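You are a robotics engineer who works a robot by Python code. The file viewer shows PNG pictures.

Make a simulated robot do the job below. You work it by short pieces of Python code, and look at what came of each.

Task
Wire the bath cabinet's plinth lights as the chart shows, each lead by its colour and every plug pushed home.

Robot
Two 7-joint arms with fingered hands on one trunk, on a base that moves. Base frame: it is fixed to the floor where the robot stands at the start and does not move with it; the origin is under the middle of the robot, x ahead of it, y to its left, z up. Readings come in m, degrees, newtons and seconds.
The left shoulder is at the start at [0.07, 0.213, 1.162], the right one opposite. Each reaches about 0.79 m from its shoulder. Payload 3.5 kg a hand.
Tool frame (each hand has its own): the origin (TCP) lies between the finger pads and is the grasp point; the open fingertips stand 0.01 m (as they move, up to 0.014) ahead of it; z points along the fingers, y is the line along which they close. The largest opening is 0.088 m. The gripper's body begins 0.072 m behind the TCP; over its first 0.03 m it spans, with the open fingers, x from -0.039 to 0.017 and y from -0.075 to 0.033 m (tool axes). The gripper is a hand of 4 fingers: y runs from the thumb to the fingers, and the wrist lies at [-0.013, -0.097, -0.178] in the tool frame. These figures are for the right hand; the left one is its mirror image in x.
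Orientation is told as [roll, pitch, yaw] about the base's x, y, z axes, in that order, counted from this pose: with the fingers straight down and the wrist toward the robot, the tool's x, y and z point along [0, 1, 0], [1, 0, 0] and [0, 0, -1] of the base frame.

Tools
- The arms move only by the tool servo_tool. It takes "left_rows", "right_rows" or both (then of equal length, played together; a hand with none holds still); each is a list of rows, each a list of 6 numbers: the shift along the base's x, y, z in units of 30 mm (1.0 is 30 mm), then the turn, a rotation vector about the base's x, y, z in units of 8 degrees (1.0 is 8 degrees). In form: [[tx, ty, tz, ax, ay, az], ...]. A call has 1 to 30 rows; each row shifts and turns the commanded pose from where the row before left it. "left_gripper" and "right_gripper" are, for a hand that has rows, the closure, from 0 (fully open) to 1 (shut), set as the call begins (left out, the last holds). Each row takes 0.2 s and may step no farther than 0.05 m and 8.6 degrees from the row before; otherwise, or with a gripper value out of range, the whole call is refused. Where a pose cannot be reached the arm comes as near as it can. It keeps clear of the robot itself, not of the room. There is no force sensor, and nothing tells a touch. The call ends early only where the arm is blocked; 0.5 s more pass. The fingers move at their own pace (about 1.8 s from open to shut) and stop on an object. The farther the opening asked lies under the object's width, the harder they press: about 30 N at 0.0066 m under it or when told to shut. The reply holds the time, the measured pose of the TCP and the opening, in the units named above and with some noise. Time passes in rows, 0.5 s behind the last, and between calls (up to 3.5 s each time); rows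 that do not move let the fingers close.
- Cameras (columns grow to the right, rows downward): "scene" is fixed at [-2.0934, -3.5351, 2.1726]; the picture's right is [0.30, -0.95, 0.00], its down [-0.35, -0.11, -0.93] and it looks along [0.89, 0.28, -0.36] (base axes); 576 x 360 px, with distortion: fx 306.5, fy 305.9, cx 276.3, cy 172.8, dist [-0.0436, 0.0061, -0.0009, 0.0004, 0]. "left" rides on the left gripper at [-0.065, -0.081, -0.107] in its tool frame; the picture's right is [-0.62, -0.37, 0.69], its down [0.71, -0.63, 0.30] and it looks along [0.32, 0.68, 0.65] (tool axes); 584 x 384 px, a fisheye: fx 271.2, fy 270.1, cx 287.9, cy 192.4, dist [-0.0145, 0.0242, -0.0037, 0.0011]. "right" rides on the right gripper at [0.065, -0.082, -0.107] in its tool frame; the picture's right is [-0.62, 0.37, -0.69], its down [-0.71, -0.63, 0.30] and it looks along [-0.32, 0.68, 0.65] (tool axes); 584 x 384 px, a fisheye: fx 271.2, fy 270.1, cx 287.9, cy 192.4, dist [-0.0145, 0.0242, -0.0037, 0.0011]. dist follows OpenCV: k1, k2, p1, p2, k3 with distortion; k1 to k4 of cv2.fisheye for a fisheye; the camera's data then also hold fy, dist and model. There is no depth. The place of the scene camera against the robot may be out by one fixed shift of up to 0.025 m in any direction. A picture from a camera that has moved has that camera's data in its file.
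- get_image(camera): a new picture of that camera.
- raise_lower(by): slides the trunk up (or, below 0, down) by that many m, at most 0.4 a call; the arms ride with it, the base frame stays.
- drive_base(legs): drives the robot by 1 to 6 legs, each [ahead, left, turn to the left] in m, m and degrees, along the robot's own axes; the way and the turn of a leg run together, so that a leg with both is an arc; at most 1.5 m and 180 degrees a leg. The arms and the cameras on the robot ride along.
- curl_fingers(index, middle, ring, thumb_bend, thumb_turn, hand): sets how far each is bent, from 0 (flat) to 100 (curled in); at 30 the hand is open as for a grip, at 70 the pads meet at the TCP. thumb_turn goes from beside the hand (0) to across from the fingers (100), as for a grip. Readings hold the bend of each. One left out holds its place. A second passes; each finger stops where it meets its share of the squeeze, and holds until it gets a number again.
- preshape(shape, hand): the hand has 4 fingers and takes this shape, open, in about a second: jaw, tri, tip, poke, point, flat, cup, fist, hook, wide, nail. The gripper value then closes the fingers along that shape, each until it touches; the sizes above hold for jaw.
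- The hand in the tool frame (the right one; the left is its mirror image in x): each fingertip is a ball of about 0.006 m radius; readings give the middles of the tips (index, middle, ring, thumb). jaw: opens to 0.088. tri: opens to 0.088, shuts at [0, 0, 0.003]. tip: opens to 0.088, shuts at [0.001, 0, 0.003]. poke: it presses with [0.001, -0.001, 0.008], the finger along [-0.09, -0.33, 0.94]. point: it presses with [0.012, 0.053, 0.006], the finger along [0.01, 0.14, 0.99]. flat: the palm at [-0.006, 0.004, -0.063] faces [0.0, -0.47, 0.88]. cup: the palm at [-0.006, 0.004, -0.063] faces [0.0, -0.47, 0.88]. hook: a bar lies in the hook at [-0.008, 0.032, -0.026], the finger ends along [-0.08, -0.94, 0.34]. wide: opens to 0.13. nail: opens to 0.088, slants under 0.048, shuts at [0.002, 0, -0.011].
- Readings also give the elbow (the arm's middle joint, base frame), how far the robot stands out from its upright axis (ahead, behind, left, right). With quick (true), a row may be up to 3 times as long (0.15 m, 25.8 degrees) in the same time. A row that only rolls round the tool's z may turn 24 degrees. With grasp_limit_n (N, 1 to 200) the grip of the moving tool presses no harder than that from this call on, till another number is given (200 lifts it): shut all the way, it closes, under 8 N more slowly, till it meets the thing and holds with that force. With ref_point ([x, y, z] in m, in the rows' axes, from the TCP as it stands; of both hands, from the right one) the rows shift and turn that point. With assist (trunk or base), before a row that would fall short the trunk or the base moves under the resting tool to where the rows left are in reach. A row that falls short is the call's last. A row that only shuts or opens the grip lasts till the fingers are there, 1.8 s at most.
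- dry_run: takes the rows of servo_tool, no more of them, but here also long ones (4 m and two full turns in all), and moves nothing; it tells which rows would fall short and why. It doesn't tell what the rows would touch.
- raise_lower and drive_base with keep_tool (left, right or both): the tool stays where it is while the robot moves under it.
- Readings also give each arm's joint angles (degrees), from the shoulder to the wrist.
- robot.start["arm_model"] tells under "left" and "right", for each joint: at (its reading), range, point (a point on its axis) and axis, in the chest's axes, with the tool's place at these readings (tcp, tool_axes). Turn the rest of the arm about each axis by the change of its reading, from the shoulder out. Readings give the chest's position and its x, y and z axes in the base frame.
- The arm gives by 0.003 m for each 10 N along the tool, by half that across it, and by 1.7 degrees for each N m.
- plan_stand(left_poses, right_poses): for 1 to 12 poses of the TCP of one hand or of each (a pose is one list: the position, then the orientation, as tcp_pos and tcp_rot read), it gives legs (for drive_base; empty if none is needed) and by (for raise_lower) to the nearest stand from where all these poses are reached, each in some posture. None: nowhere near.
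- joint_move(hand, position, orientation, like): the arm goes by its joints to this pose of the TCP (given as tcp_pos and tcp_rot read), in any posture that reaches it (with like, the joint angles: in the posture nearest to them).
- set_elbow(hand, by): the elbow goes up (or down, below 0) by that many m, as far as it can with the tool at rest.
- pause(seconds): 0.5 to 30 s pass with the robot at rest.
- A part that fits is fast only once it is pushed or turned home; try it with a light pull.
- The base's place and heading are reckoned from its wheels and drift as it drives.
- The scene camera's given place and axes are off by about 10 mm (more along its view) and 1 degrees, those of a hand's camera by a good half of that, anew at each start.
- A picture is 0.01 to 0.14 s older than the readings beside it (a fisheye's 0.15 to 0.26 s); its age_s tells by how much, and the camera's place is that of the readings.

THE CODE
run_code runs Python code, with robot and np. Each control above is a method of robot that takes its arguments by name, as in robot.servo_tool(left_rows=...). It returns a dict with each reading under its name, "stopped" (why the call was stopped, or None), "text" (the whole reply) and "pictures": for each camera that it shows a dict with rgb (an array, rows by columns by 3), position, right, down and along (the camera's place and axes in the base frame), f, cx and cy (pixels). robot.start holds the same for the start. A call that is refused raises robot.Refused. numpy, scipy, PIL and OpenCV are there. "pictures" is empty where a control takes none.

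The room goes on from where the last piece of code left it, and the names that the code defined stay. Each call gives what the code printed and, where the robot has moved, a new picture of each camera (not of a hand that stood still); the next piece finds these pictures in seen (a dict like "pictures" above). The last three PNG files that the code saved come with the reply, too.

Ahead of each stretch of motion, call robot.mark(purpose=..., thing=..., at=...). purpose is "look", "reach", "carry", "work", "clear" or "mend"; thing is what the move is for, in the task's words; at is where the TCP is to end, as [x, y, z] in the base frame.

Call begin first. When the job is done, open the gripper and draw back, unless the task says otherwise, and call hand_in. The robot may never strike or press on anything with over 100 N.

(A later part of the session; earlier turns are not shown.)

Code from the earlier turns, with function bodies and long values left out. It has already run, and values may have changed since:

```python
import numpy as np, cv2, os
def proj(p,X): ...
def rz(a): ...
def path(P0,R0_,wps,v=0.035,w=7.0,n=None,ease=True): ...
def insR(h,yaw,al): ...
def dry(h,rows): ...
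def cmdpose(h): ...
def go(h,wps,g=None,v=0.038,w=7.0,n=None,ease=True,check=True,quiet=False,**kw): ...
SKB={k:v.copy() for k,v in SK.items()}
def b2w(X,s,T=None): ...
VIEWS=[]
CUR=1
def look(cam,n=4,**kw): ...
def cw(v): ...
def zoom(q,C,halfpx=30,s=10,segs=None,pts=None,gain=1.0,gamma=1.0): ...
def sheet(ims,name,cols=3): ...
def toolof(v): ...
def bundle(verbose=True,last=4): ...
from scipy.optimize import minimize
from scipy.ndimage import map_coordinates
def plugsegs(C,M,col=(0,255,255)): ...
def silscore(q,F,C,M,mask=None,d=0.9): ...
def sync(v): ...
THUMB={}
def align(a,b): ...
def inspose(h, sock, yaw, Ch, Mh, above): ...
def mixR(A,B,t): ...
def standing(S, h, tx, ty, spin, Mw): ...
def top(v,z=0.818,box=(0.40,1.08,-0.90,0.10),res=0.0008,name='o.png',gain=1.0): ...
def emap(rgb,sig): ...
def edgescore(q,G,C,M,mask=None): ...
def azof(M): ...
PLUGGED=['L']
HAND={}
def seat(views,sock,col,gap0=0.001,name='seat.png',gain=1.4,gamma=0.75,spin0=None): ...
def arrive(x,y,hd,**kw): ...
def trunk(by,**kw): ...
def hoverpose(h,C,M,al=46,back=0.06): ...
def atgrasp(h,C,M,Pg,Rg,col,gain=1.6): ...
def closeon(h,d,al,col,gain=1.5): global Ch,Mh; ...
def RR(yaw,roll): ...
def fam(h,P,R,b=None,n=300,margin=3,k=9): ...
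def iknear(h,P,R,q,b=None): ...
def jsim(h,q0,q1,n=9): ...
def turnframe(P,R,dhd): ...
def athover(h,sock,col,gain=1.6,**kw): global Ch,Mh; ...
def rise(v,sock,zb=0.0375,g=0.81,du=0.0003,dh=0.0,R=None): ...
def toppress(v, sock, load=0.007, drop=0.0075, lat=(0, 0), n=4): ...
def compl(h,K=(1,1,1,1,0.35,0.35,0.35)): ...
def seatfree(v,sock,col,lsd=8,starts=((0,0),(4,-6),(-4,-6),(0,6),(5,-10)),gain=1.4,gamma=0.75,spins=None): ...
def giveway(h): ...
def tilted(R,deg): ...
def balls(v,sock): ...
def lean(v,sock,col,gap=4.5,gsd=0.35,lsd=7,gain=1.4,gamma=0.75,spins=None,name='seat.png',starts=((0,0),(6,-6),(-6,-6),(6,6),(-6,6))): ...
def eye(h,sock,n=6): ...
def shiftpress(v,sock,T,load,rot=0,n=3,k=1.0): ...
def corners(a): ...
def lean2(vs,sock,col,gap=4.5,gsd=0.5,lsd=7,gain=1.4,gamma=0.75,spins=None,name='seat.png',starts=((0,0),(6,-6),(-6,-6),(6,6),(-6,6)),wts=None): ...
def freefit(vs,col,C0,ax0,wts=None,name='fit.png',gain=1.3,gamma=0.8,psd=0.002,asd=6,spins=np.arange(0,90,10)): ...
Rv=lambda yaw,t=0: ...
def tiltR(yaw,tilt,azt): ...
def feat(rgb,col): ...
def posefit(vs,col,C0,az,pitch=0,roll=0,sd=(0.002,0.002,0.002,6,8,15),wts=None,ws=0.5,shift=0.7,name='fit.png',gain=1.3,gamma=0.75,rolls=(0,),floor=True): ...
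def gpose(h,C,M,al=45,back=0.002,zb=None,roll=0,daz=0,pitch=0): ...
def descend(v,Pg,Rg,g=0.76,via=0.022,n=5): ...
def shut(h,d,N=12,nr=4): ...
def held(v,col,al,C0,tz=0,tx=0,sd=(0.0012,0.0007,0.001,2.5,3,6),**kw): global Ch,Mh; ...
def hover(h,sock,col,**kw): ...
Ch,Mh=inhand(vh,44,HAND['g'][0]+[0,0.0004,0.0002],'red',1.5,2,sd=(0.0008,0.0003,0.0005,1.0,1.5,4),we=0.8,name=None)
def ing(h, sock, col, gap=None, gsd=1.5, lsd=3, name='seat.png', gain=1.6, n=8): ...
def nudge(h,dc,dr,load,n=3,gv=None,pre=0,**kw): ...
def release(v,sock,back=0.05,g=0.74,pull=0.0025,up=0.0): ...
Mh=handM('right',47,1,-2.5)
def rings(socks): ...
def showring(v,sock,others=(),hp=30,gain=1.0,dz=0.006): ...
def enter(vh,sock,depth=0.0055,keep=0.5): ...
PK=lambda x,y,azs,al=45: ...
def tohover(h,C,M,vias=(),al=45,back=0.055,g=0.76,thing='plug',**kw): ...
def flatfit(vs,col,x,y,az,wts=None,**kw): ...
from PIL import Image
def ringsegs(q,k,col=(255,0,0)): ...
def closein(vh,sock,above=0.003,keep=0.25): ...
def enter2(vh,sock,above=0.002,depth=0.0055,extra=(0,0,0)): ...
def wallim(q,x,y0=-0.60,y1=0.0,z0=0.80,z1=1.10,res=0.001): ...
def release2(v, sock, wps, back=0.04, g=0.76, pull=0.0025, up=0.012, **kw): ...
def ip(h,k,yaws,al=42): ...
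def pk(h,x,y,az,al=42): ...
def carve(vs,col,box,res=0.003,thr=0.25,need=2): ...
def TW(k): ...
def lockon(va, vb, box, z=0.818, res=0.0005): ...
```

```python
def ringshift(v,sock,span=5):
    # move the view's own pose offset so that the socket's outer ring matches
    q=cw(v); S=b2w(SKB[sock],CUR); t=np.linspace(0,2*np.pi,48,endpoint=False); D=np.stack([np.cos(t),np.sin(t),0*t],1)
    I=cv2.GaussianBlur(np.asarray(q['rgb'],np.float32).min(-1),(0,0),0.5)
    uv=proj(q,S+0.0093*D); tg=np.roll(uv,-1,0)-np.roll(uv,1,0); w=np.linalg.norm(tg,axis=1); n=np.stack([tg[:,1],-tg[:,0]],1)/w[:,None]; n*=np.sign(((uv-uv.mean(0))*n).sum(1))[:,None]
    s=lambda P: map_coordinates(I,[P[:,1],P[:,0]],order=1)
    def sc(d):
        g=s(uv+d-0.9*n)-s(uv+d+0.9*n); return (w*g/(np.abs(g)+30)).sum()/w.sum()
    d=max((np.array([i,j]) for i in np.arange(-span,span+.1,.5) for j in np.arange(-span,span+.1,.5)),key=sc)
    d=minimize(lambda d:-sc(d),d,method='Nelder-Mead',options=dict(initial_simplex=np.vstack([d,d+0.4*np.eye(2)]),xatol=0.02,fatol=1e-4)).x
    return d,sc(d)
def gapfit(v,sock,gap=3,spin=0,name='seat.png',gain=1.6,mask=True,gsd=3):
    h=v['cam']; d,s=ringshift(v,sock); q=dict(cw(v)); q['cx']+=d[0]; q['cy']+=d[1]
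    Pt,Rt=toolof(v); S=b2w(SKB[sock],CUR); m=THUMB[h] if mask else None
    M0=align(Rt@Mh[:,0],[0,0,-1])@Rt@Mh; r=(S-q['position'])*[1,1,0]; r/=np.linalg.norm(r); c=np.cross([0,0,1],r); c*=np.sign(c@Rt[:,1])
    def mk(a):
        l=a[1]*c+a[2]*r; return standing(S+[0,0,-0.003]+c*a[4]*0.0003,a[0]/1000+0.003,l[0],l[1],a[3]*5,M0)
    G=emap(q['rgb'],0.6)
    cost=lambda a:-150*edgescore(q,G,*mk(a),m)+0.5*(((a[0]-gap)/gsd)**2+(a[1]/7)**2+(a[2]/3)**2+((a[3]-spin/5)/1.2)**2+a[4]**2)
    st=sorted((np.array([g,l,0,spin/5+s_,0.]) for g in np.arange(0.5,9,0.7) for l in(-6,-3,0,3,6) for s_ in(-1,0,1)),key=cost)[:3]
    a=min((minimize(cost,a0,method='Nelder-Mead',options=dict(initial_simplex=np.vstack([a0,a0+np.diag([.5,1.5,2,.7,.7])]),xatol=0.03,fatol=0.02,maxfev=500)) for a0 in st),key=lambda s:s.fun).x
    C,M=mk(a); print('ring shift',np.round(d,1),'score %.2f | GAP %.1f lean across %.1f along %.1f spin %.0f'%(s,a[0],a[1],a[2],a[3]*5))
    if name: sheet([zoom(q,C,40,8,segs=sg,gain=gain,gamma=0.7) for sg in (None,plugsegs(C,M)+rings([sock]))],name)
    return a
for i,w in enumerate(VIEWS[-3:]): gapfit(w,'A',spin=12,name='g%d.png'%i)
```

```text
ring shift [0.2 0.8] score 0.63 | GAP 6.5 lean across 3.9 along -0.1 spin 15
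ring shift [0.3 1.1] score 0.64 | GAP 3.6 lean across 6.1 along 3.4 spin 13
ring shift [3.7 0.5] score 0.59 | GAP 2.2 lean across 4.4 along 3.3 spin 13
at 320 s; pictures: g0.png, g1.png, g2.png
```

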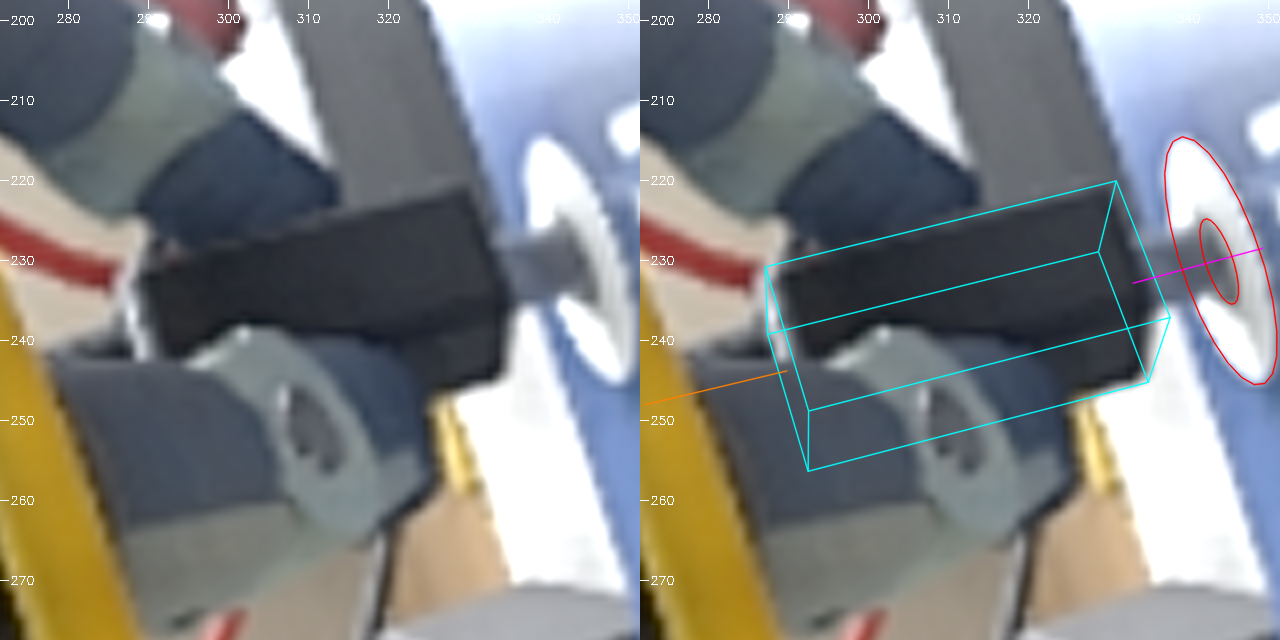

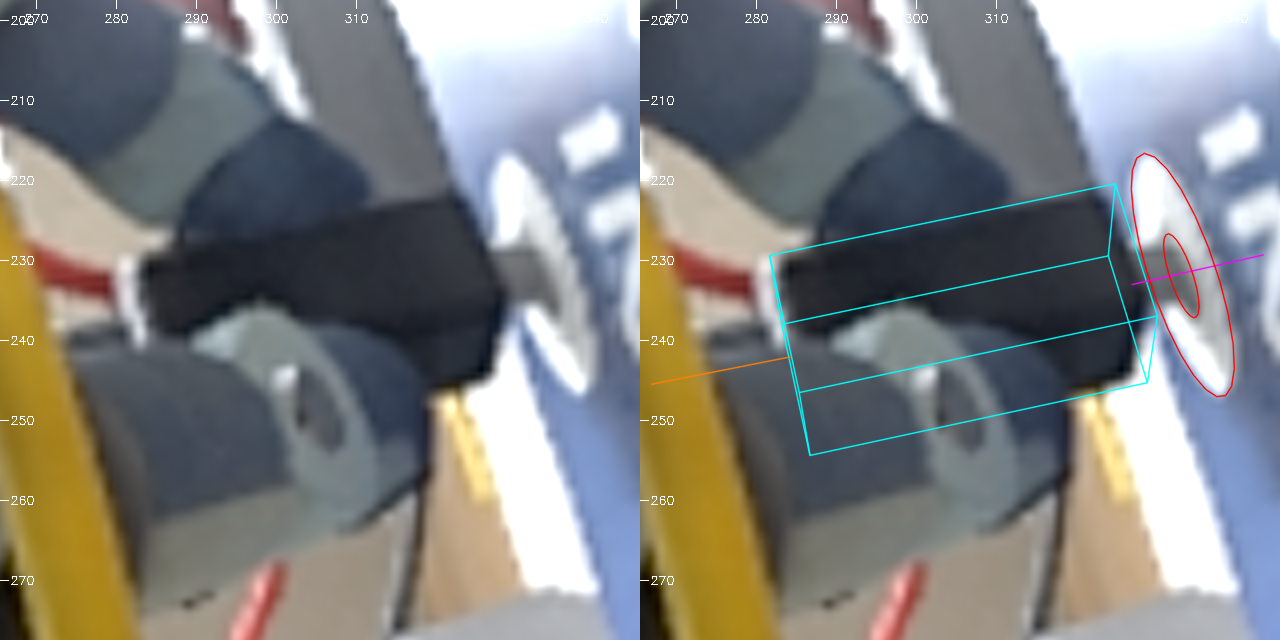

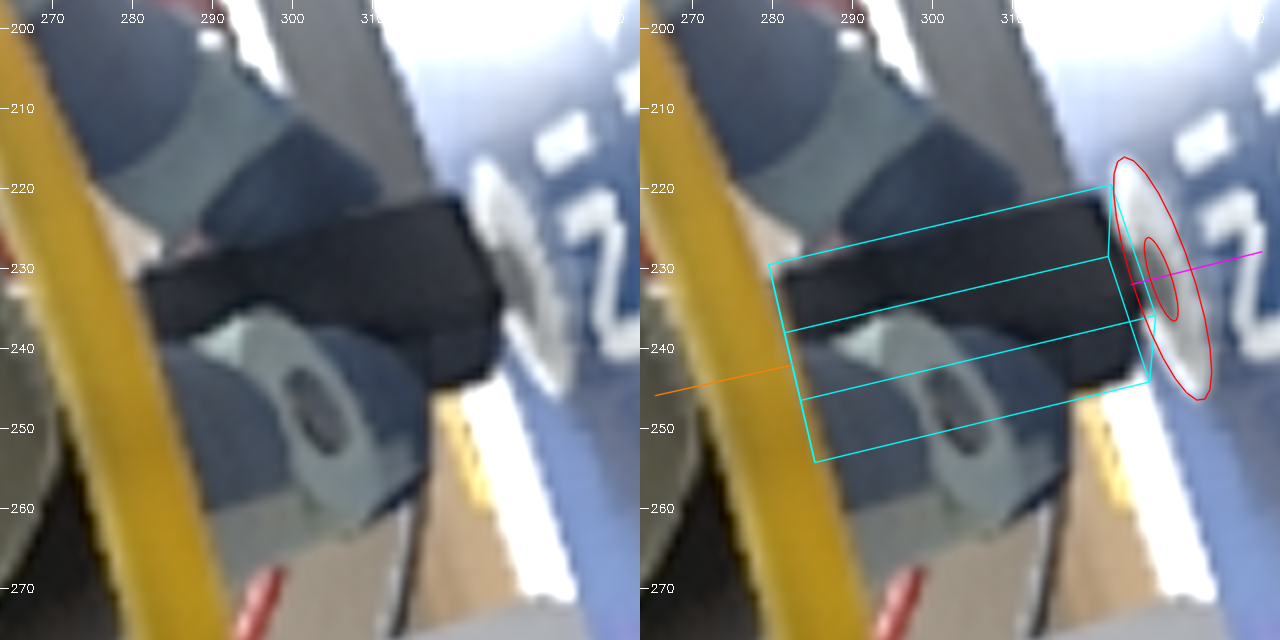

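```python
r=nudge('left',-1.2,1.2,3.5,n=3)
```

```text
left 3 rows; stopped None pos [ 0.689  -0.503   0.8709] err [ 3.3 -2.6  7.3] w 0.0001 q [86.5, 17.0, -8.2, 112.0, 60.5, 35.8, 43.5] chest z 1.2688
at 321 s; pictures: scene
```

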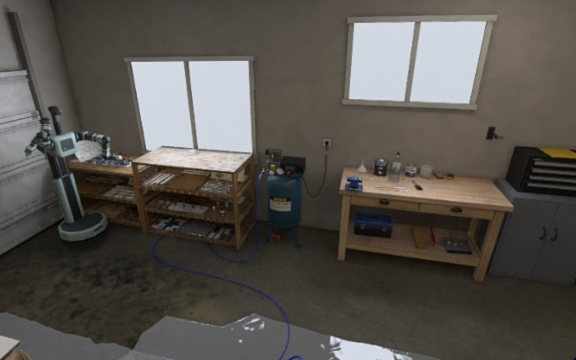

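```python
v=look('left',8,skip=PLUGGED+['A'],half=0.016); balls(v,'A'); a=gapfit(v,'A',gap=1.5,spin=12)
```

```text
left 0 []
uhz: index [9.  1.2 8.4] thumb [-8.9  0.7 13.2] mid [ 0.1  0.9 10.8] | tool [ 0.  11.3  4.7] [ 4.9 -6.1  0.9] | hand-cmd xyz [ 3.8 -4.   5.3]
ring shift [3.3 1.2] score 0.41 | GAP 0.0 lean across 4.2 along 3.1 spin 11
at 321 s; pictures: seat.png
```

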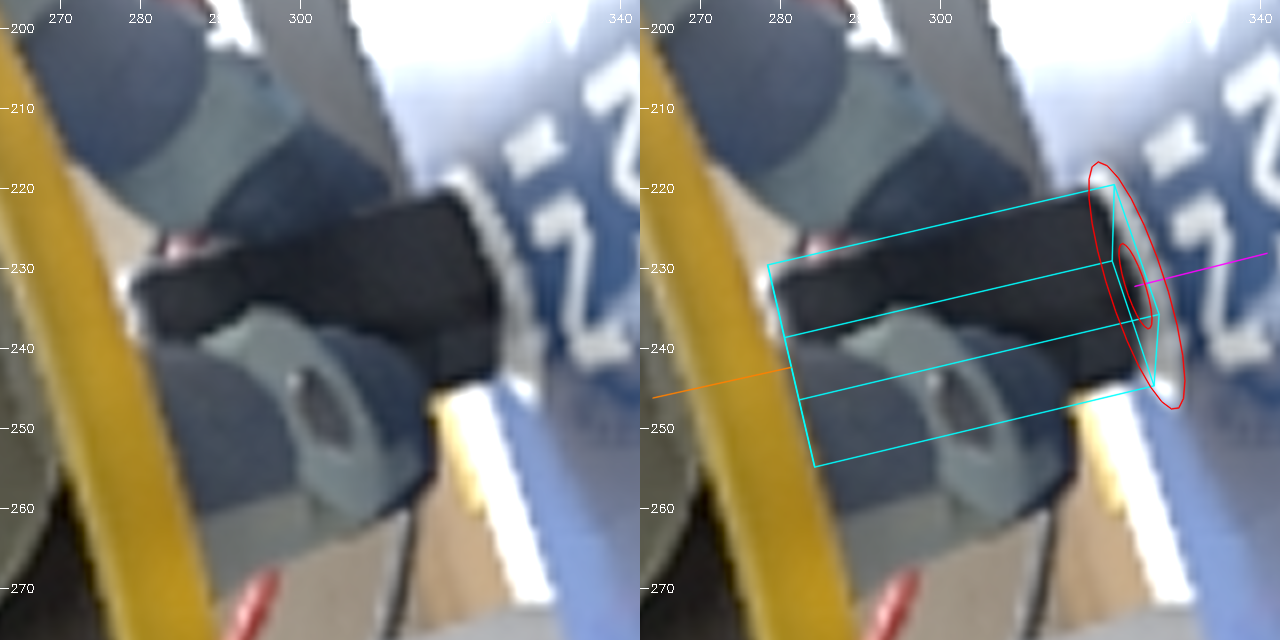

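```python
release(v,'A',back=0.045,g=0.76,up=0.025,pull=0.002)
```

```text
left 2 rows; stopped None pos [ 0.6912 -0.5051  0.8731] err mm [ 1.7 -0.7  2.2] rot err [-0.3 -0.6 -0.4] w 0.0001 q [87.8, 17.4, -8.7, 112.3, 59.1, 35.8, 41.9] chest z 1.2687
left 6 rows; stopped None pos [ 0.6681 -0.5247  0.9253] err [4.4 0.3 0.8] w 0.0225 q [99.7, 14.0, -8.3, 122.7, 61.4, 32.2, 42.0] chest z 1.2681
at 324 s; pictures: scene, left
```

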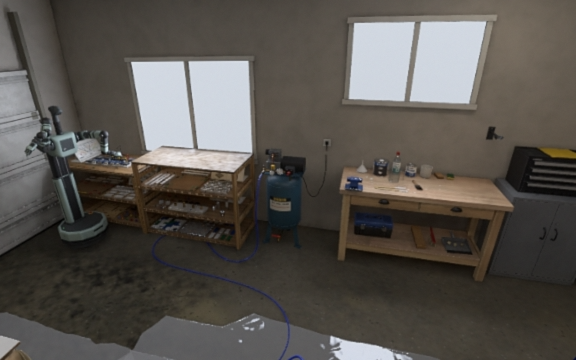

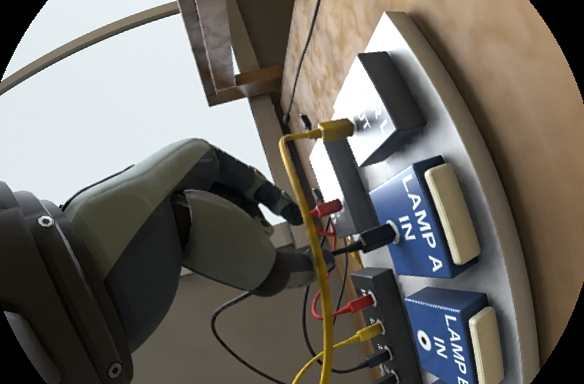

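```python
v=look('left',8,skip=PLUGGED); bundle(last=1); seat([v],'A','black',gain=1.3,name=None); a=gapfit(v,'A',gap=1,spin=12,mask=False)
im=Image.fromarray(np.clip(v['rgb'],0,255).astype(np.uint8)); im.resize((im.width*2,im.height*2),Image.LANCZOS).save('left_now.png')
```

```text
left 1 ['B']
('left', [-4.2, 3.9, 0.8], [-0.23, -0.24, 0.18]) ('right', [1.2, -0.1, 3.5], [0.67, -0.56, -0.22]) sd [[0.2, 0.2, 0.3], [0.2, 0.2, 0.2]]
stand 10 [ 2.04 38.94  3.47] z 0.8581
  left 10 1 rms 0.0 max 0.01 [-0.2  0.1 -0.1] [-0.    0.01  0.01]
A gap mm 0.8 lean -0.2 -0.4 spin 49
ring shift [ 0.1 -0.1] score 0.46 | GAP 1.5 lean across -0.2 along -4.7 spin 12
at 324 s; pictures: seat.png, left_now.png
```

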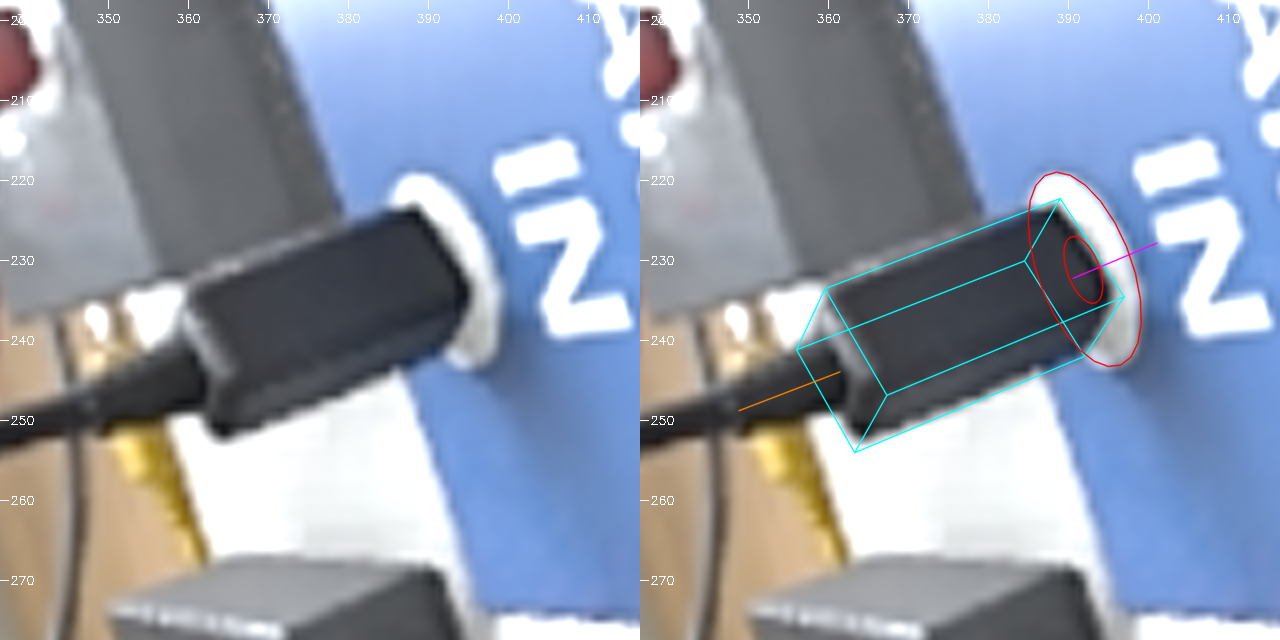

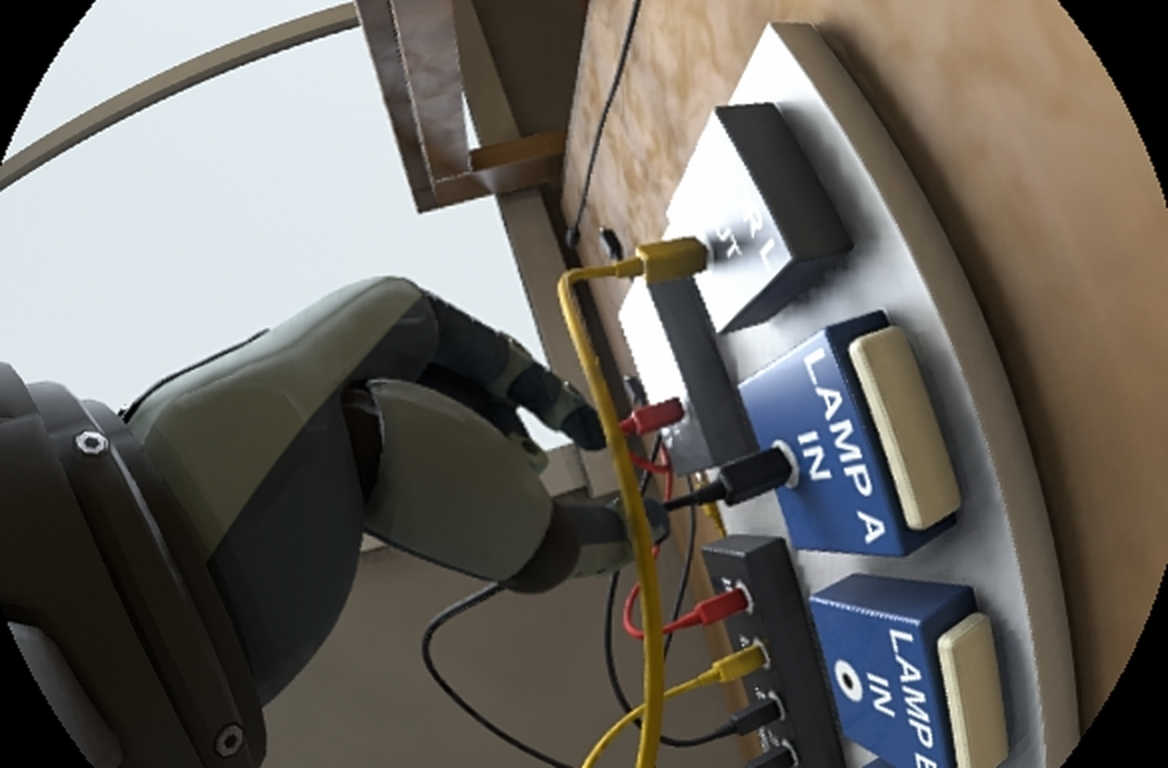

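```python
C,azT=TW('T1'); M=rz(azT); Pg,Rg=gpose('left',C,M,44,0.0025,zb=0.8185); P0,R0_=cmdpose('left')
robot.mark(purpose='reach',thing='black lead free plug',at=list(map(float,Pg)))
Pv=Pg-Rg[:,2]*0.055+[0,0,0.012+0.172]
r=go('left',[(np.array([0.668,-0.545,0.995]),mixR(R0_,Rg,0.08)),(np.array([0.77,-0.60,1.05]),mixR(R0_,Rg,0.5)),(Pv,Rg)],v=0.036,w=7.5)
```

```text
left 18 rows; stopped None pos [ 0.9297 -0.631   1.0425] err mm [ 2.6  0.6 -1.4] rot err [0.3 0.  0.3] w 0.0225 q [151.4, 62.3, -29.1, 78.9, 24.8, 20.8, 50.0] chest z 1.2661
at 329 s; pictures: scene, left
```

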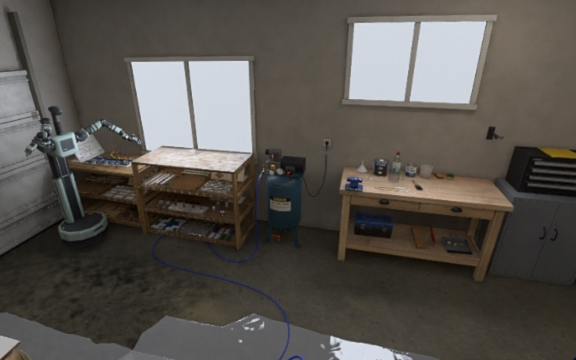

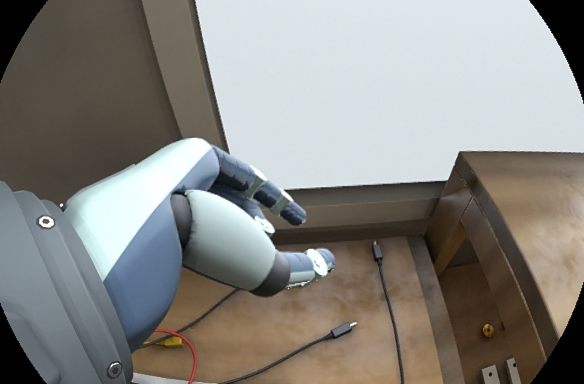

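```python
vl=look('left',6,skip=list(SKB)); C,M=flatfit([vl],'black',C[0],C[1],azT,gain=1.1,gamma=0.9,sd=(0.004,0.004,0.0004,5,1,1)); print(C-TW('T1')[0])
```

```text
left 0 []
black centre [ 0.9461 -0.6729  0.818 ] az -63.3 pitch -0.0 roll 1.3 shifts [] costs [(-114.0, 1)]
[-0.0003 -0.0027 -0.0009]
at 329 s; pictures: fit.png
```

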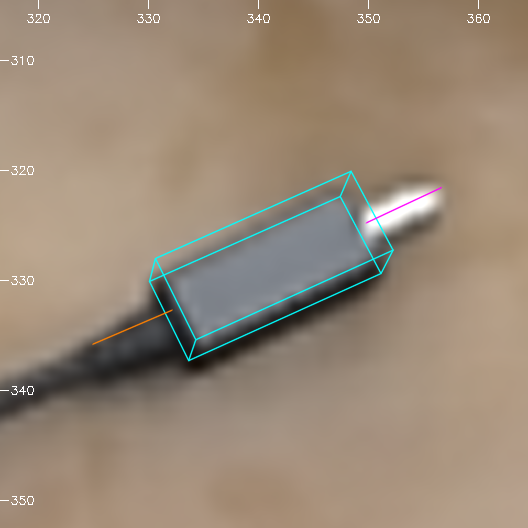

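```python
r=trunk(-0.175)
```

```text
stopped None
left_tcp_pos [0.9302, -0.63, 0.8688]
right_tcp_pos [-0.3748, -0.6353, 1.1471]
chest position [0.1475, -0.2741, 1.0917]
at 331 s; pictures: scene, right, left
```

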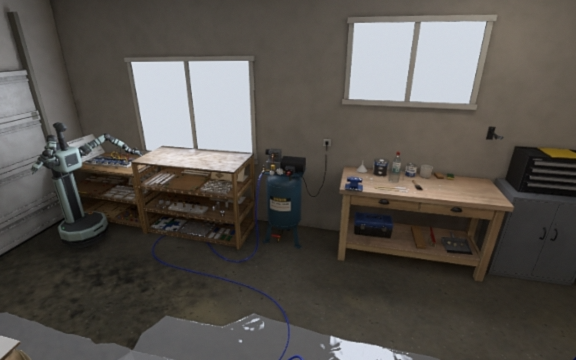

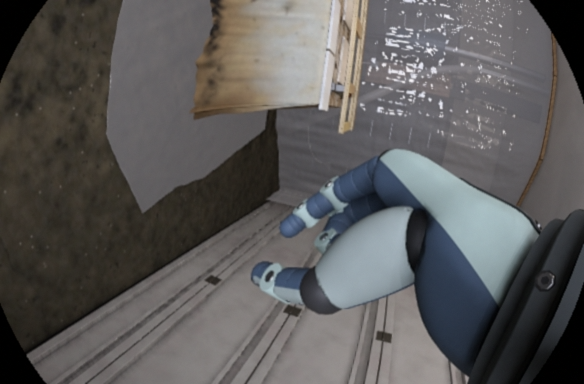

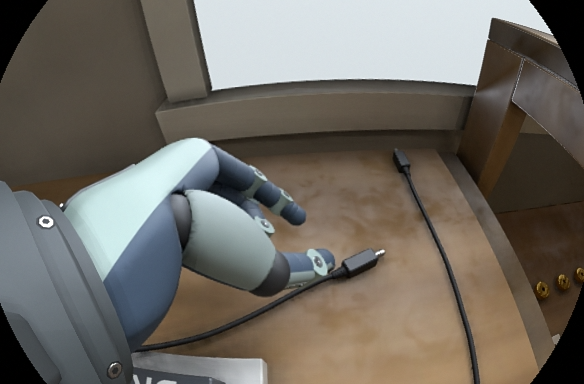

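```python
v=look('left',6,skip=list(SKB)); C,M=flatfit([v,vl],'black',C[0],C[1],azof(M),gain=1.1,gamma=0.9,sd=(0.002,0.002,0.0005,4,1.5,2))
```

```text
left 0 []
black centre [ 0.947  -0.6723  0.818 ] az -60.0 pitch 0.6 roll 4.9 shifts [-0.3  1.2] costs [(-130.8, 5)]
at 331 s; pictures: fit.png
```

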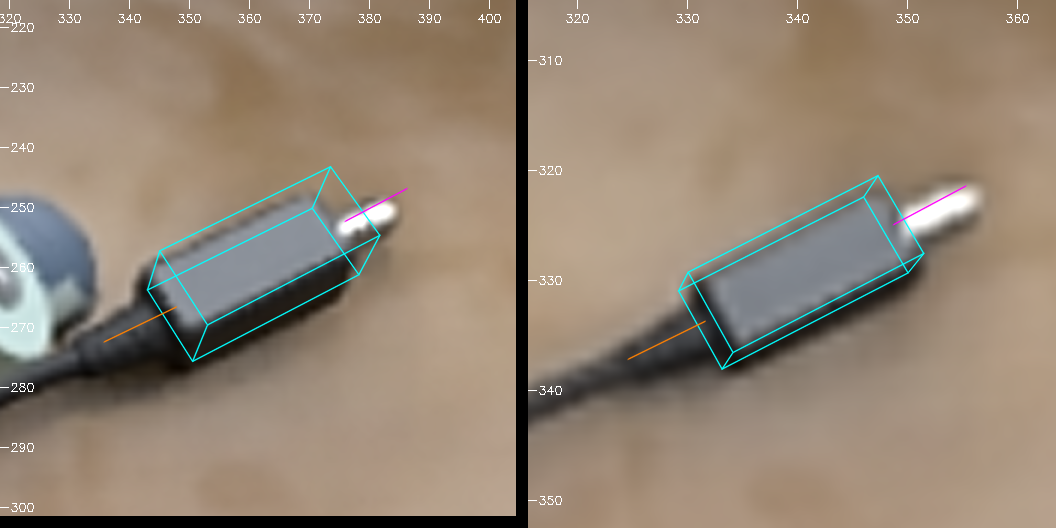

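```python
def gridfit(v,col,x,y,az,span=0.006,gain=1.1,gamma=0.9,daz=(-8,-4,0,4,8),**kw):
    q=cw(v); G=emap(q['rgb'],0.8); F=feat(q['rgb'],col); g=np.arange(-span,span+1e-6,0.001)
    best=max(((edgescore(q,G,np.array([x+i,y+j,0.8181]),rz(az+k))+(0.05 if col=='black' else 0.3)*silscore(q,F,np.array([x+i,y+j,0.8181]),rz(az+k)),x+i,y+j,az+k) for i in g for j in g for k in daz))
    a=dict(sd=(0.001,0.001,0.0005,3,1.5,2),gain=gain,gamma=gamma); a.update(kw)
    return flatfit([v],col,*best[1:],**a)
C,M=gridfit(v,'black',0.946,-0.672,-62)
```

```text
black centre [ 0.9443 -0.6699  0.818 ] az -64.6 pitch 0.5 roll -0.6 shifts [] costs [(-93.1, -1)]
at 331 s; pictures: fit.png
```

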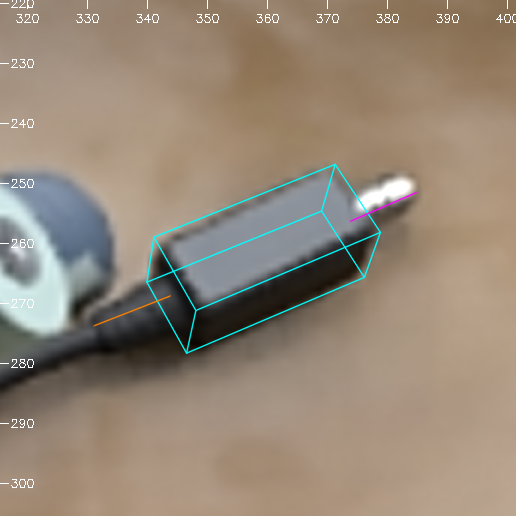

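```python
Pg,Rg=gpose('left',C,M,44,0.002,zb=0.8177); r=descend(v,Pg,Rg,g=0.76)
```

```text
left 5 rows; stopped None pos [ 0.9436 -0.6639  0.8214] err mm [0.7 1.7 1.9] rot err [-0.4 -0.4  0.3] w 0.0226 q [124.9, 66.6, -6.1, 64.6, 21.2, 19.0, 47.6] chest z 1.0931
at 333 s; pictures: scene, left
```

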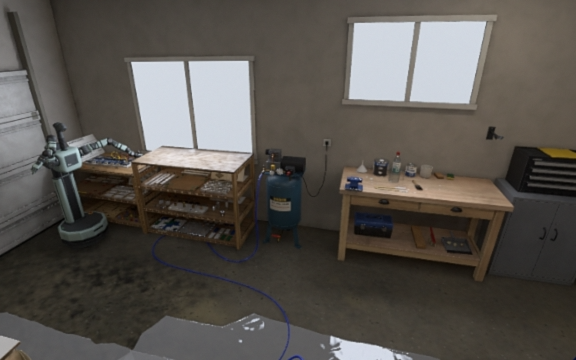

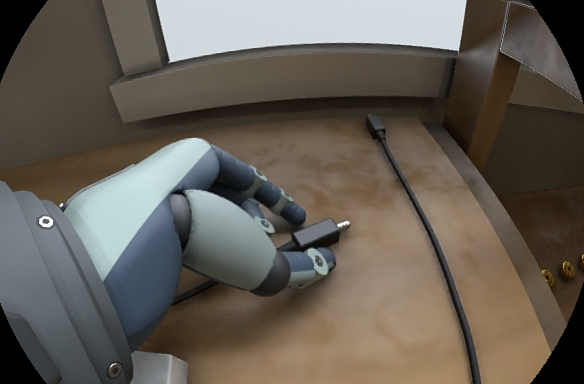

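```python
dfix=atgrasp('left',C,M,Pg,Rg,'black',gain=1.1)
```

```text
left 0 []
hand is off by (readings) mm [-0.1  0.5  1.8] | plug seen along/across/az [ 0.8 -1.5  1.6] -> fix [-1.1 -1.4 -1.8]
at 333 s; pictures: t.png
```

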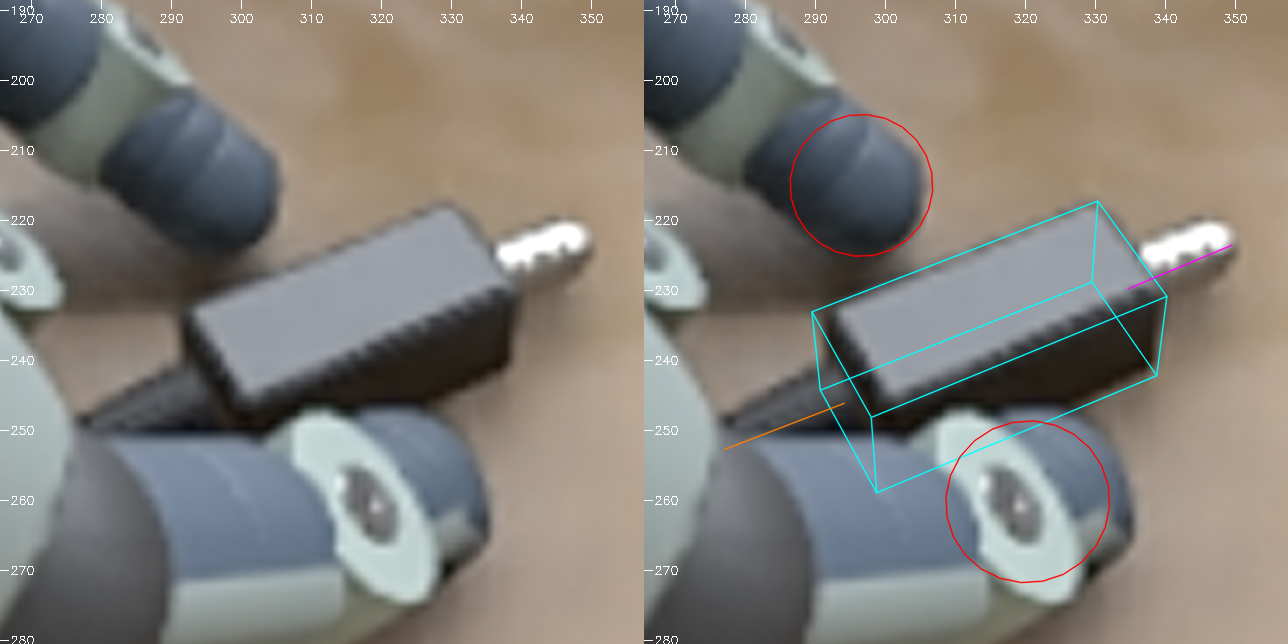

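```python
r=shut('left',dfix*[1,1,0.5],nr=4)
```

```text
left 4 rows; stopped None pos [ 0.9417 -0.6659  0.8214] err [-0.1  1.1  2.8] w 0.002 q [124.5, 66.4, -5.7, 64.7, 21.4, 19.4, 47.9] chest z 1.093
at 334 s; pictures: scene, left
```

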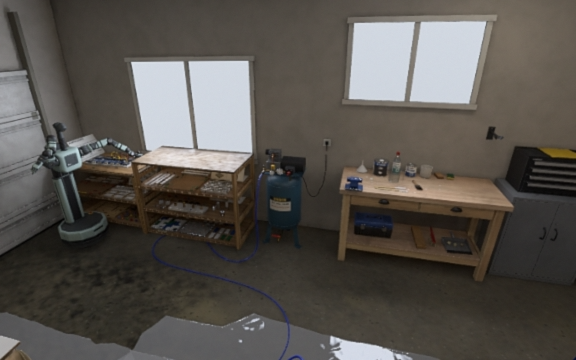

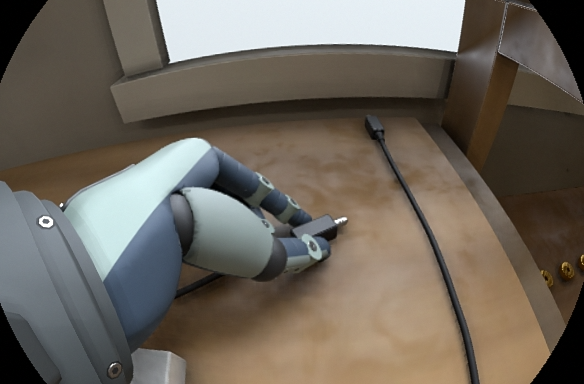

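```python
v=look('left',6,skip=list(SKB)); held(v,'black',44,Rg.T@(C-Pg),0,0,gain=1.1); print(Ch,HAND['ang'])
```

```text
left 0 []
in hand: d(mm) [0.8 0.8 0.6] alpha,tz,tx [44.3 -0.2 -1.3] tip [-0.0192  0.0001  0.02  ]
pinch on the plug: along -2.8, side -0.2, up -0.9 mm
[-0.0031  0.0002  0.0043] [44.2954 -0.2398 -1.3149]
at 334 s; pictures: fit.png
```

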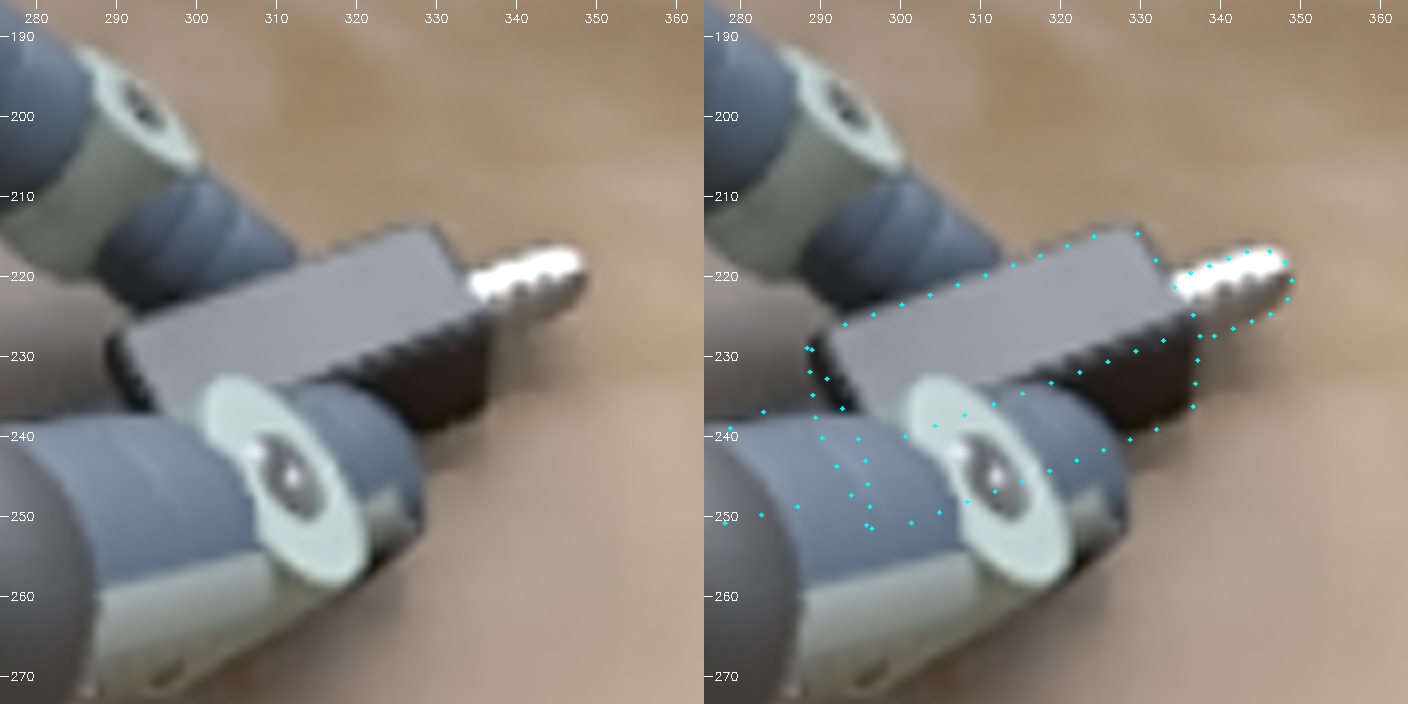

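```python
Ph,Rh=inspose('left','B',-50,Ch,Mh,0.009); P0,R0_=cmdpose('left')
robot.mark(purpose='carry',thing='black lead plug to LAMP B IN',at=list(map(float,Ph)))
r=go('left',[(P0+[-0.003,0.005,0.026],R0_),(np.array([0.91,-0.625,0.89]),mixR(R0_,Rh,0.12))],v=0.025,w=6)
r=trunk(0.18)
P0,R0_=cmdpose('left')
for yw in (-20,-35,-50):
    Ph,Rh=inspose('left','B',yw,Ch,Mh,0.009)
    wps=[(np.array([0.82,-0.55,1.09]),mixR(R0_,Rh,0.4)),(np.array([0.73,-0.46,1.09]),mixR(R0_,Rh,0.75)),(Ph+[0,0,0.13],mixR(R0_,Rh,0.95)),(Ph+[0,0,0.06],Rh),(Ph,Rh)]
    rows=path(P0,R0_,wps,0.028,6.5); print(yw,len(rows),Ph,dry('left',rows)[:400])
```

```text
left 6 rows; stopped None pos [ 0.9119 -0.6257  0.8898] err mm [ 1.9 -0.7 -0.2] rot err [0.  0.  0.4] w 0.007 q [155.9, 55.1, -36.7, 85.7, 22.8, 18.7, 41.1] chest z 1.0918
stopped None
left_tcp_pos [0.9123, -0.624, 1.0684]
right_tcp_pos [-0.3761, -0.6372, 1.3255]
chest position [0.1482, -0.2745, 1.2693]
-20 20 [ 0.6811 -0.4152  0.8949] every row is in reach
-35 20 [ 0.6809 -0.415   0.8949] left hand would fall short: row 14 (row 14: joint 4 at its end (1 is at the shoulder); short by 0.029 m and 5.0 degrees; another posture of the arm reaches the last pose; with assist the robot looks for a place from which the rows are in reach)
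-50 21 [ 0.6808 -0.4148  0.8949] left hand would fall short: row 14, 15 (row 14: joint 4 at its end (1 is at the shoulder); short by 0.033 m and 6.0 degrees; another posture of the arm reaches the last pose; with assist the robot looks for a place from which the rows are in reach)
at 339 s; pictures: scene, right, left
```

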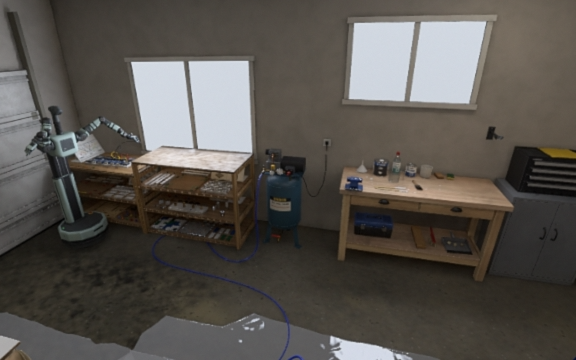

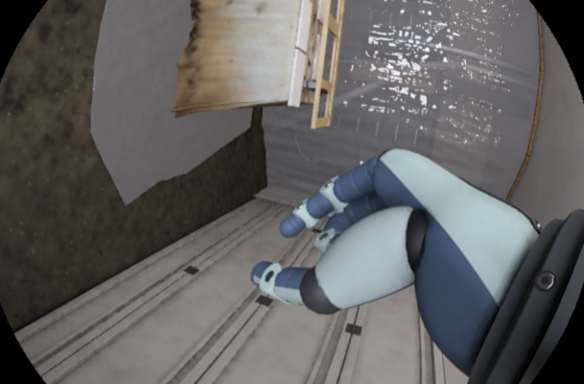

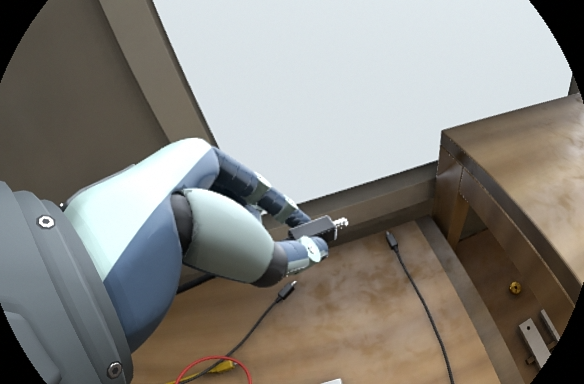

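```python
Ph,Rh=inspose('left','B',-45,Ch,Mh,0.009); Rm=insR('left',-20,55)
wps=[(np.array([0.82,-0.55,1.09]),mixR(R0_,Rm,0.4)),(np.array([0.735,-0.465,1.085]),mixR(R0_,Rm,0.75)),(np.array([0.682,-0.415,1.02]),Rm)]
t=dry('left',path(P0,R0_,wps+[(Ph+[0,0,0.05],mixR(Rm,Rh,0.8)),(Ph,Rh)],0.028,6.5)); print(t[:300])
if 'every row' in t: r=go('left',wps,v=0.028,w=6.5)
```

```text
every row is in reach
left 14 rows; stopped None pos [ 0.6816 -0.4141  1.0203] err mm [-0.4  0.9  0.3] rot err [-0.1  0.4  0.1] w 0.007 q [130.2, 17.5, -39.1, 139.8, 28.9, 24.7, 30.0] chest z 1.2707
at 342 s; pictures: scene, left
```

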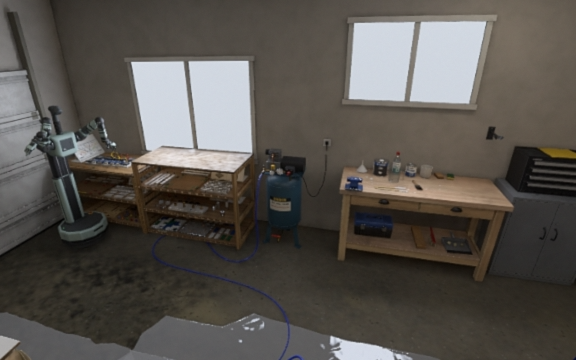

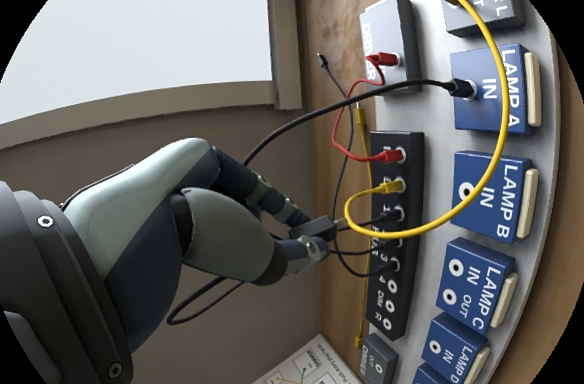

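```python
v=look('left',6,skip=PLUGGED); bundle(last=1)
im=Image.fromarray(np.clip(v['rgb'],0,255).astype(np.uint8)); im.resize((im.width*2,im.height*2),Image.LANCZOS).save('left_now.png')
top(v,z=0.94,box=(0.54,0.84,-0.66,-0.26),res=0.0005,gain=1.1);
```

```text
left 7 ['D', 'COUT', 'CIN', 'DIMMER', 'R', 'DIM', '4']
('left', [-4.2, 3.9, 0.8], [-0.23, -0.23, 0.18]) ('right', [1.2, -0.1, 3.5], [0.67, -0.56, -0.22]) sd [[0.2, 0.2, 0.3], [0.2, 0.2, 0.2]]
stand 10 [ 2.26 39.09  3.32] z 0.8582
  left 10 7 rms 0.07 max 0.15 [ 0.3 -0.5 -0.1] [-0.15  0.05  0.02]
at 342 s; pictures: left_now.png, o.png
```

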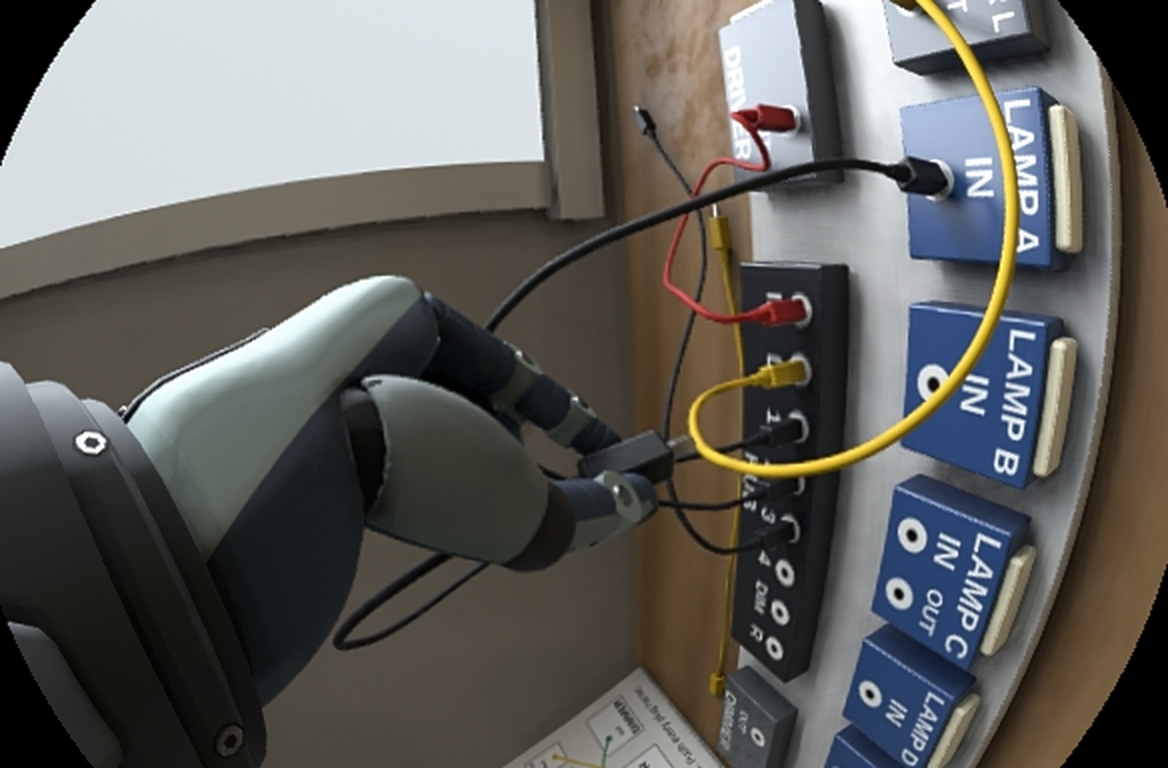

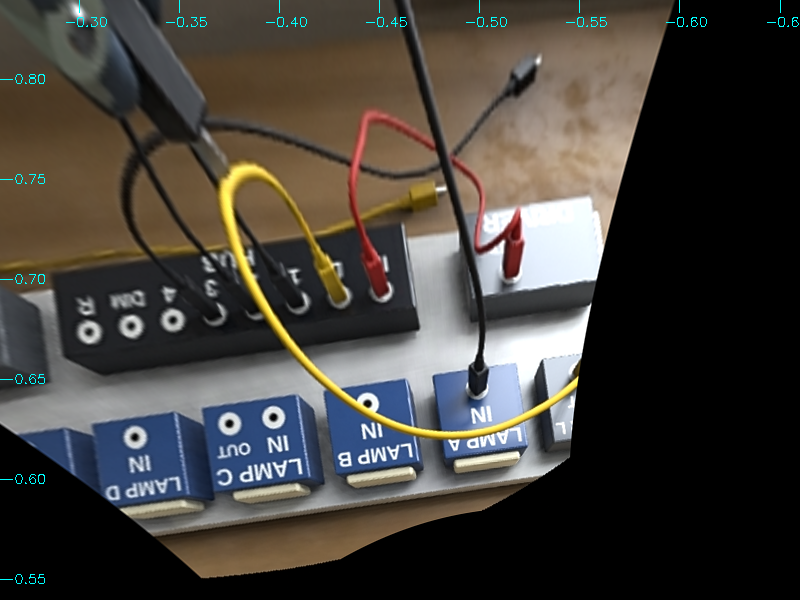

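```python
held(v,'black',HAND['g'][1][0],HAND['g'][0],*HAND['g'][1][1:],sd=(0.001,0.0007,0.001,3,2,5),we=0.8,gain=1.4)
sync(v); P0,R0_=cmdpose('left'); Ph,Rh=inspose('left','B',-42,Ch,Mh,0.009)
wps=[(np.array([0.695,-0.432,0.985]),mixR(R0_,Rh,0.35)),(np.array([0.695,-0.432,0.935]),mixR(R0_,Rh,0.9)),(Ph+[0.001,-0.001,0.012],Rh),(Ph,Rh)]
r=go('left',wps,v=0.02,w=6)
```

```text
in hand: d(mm) [-0.3  0.2 -0.3] alpha,tz,tx [45.2  0.5 -0.2] tip [-0.0185  0.0006  0.0202]
pinch on the plug: along -2.4, side -0.4, up -0.6 mm
left 9 rows; stopped None pos [ 0.6819 -0.4143  0.8983] err mm [1.4 0.5 3.7] rot err [-0.  -0.  -0.2] w 0.0038 q [85.8, 13.5, -19.0, 127.4, 48.9, 42.3, 54.6] chest z 1.2707
at 344 s; pictures: scene, left, fit.png
```

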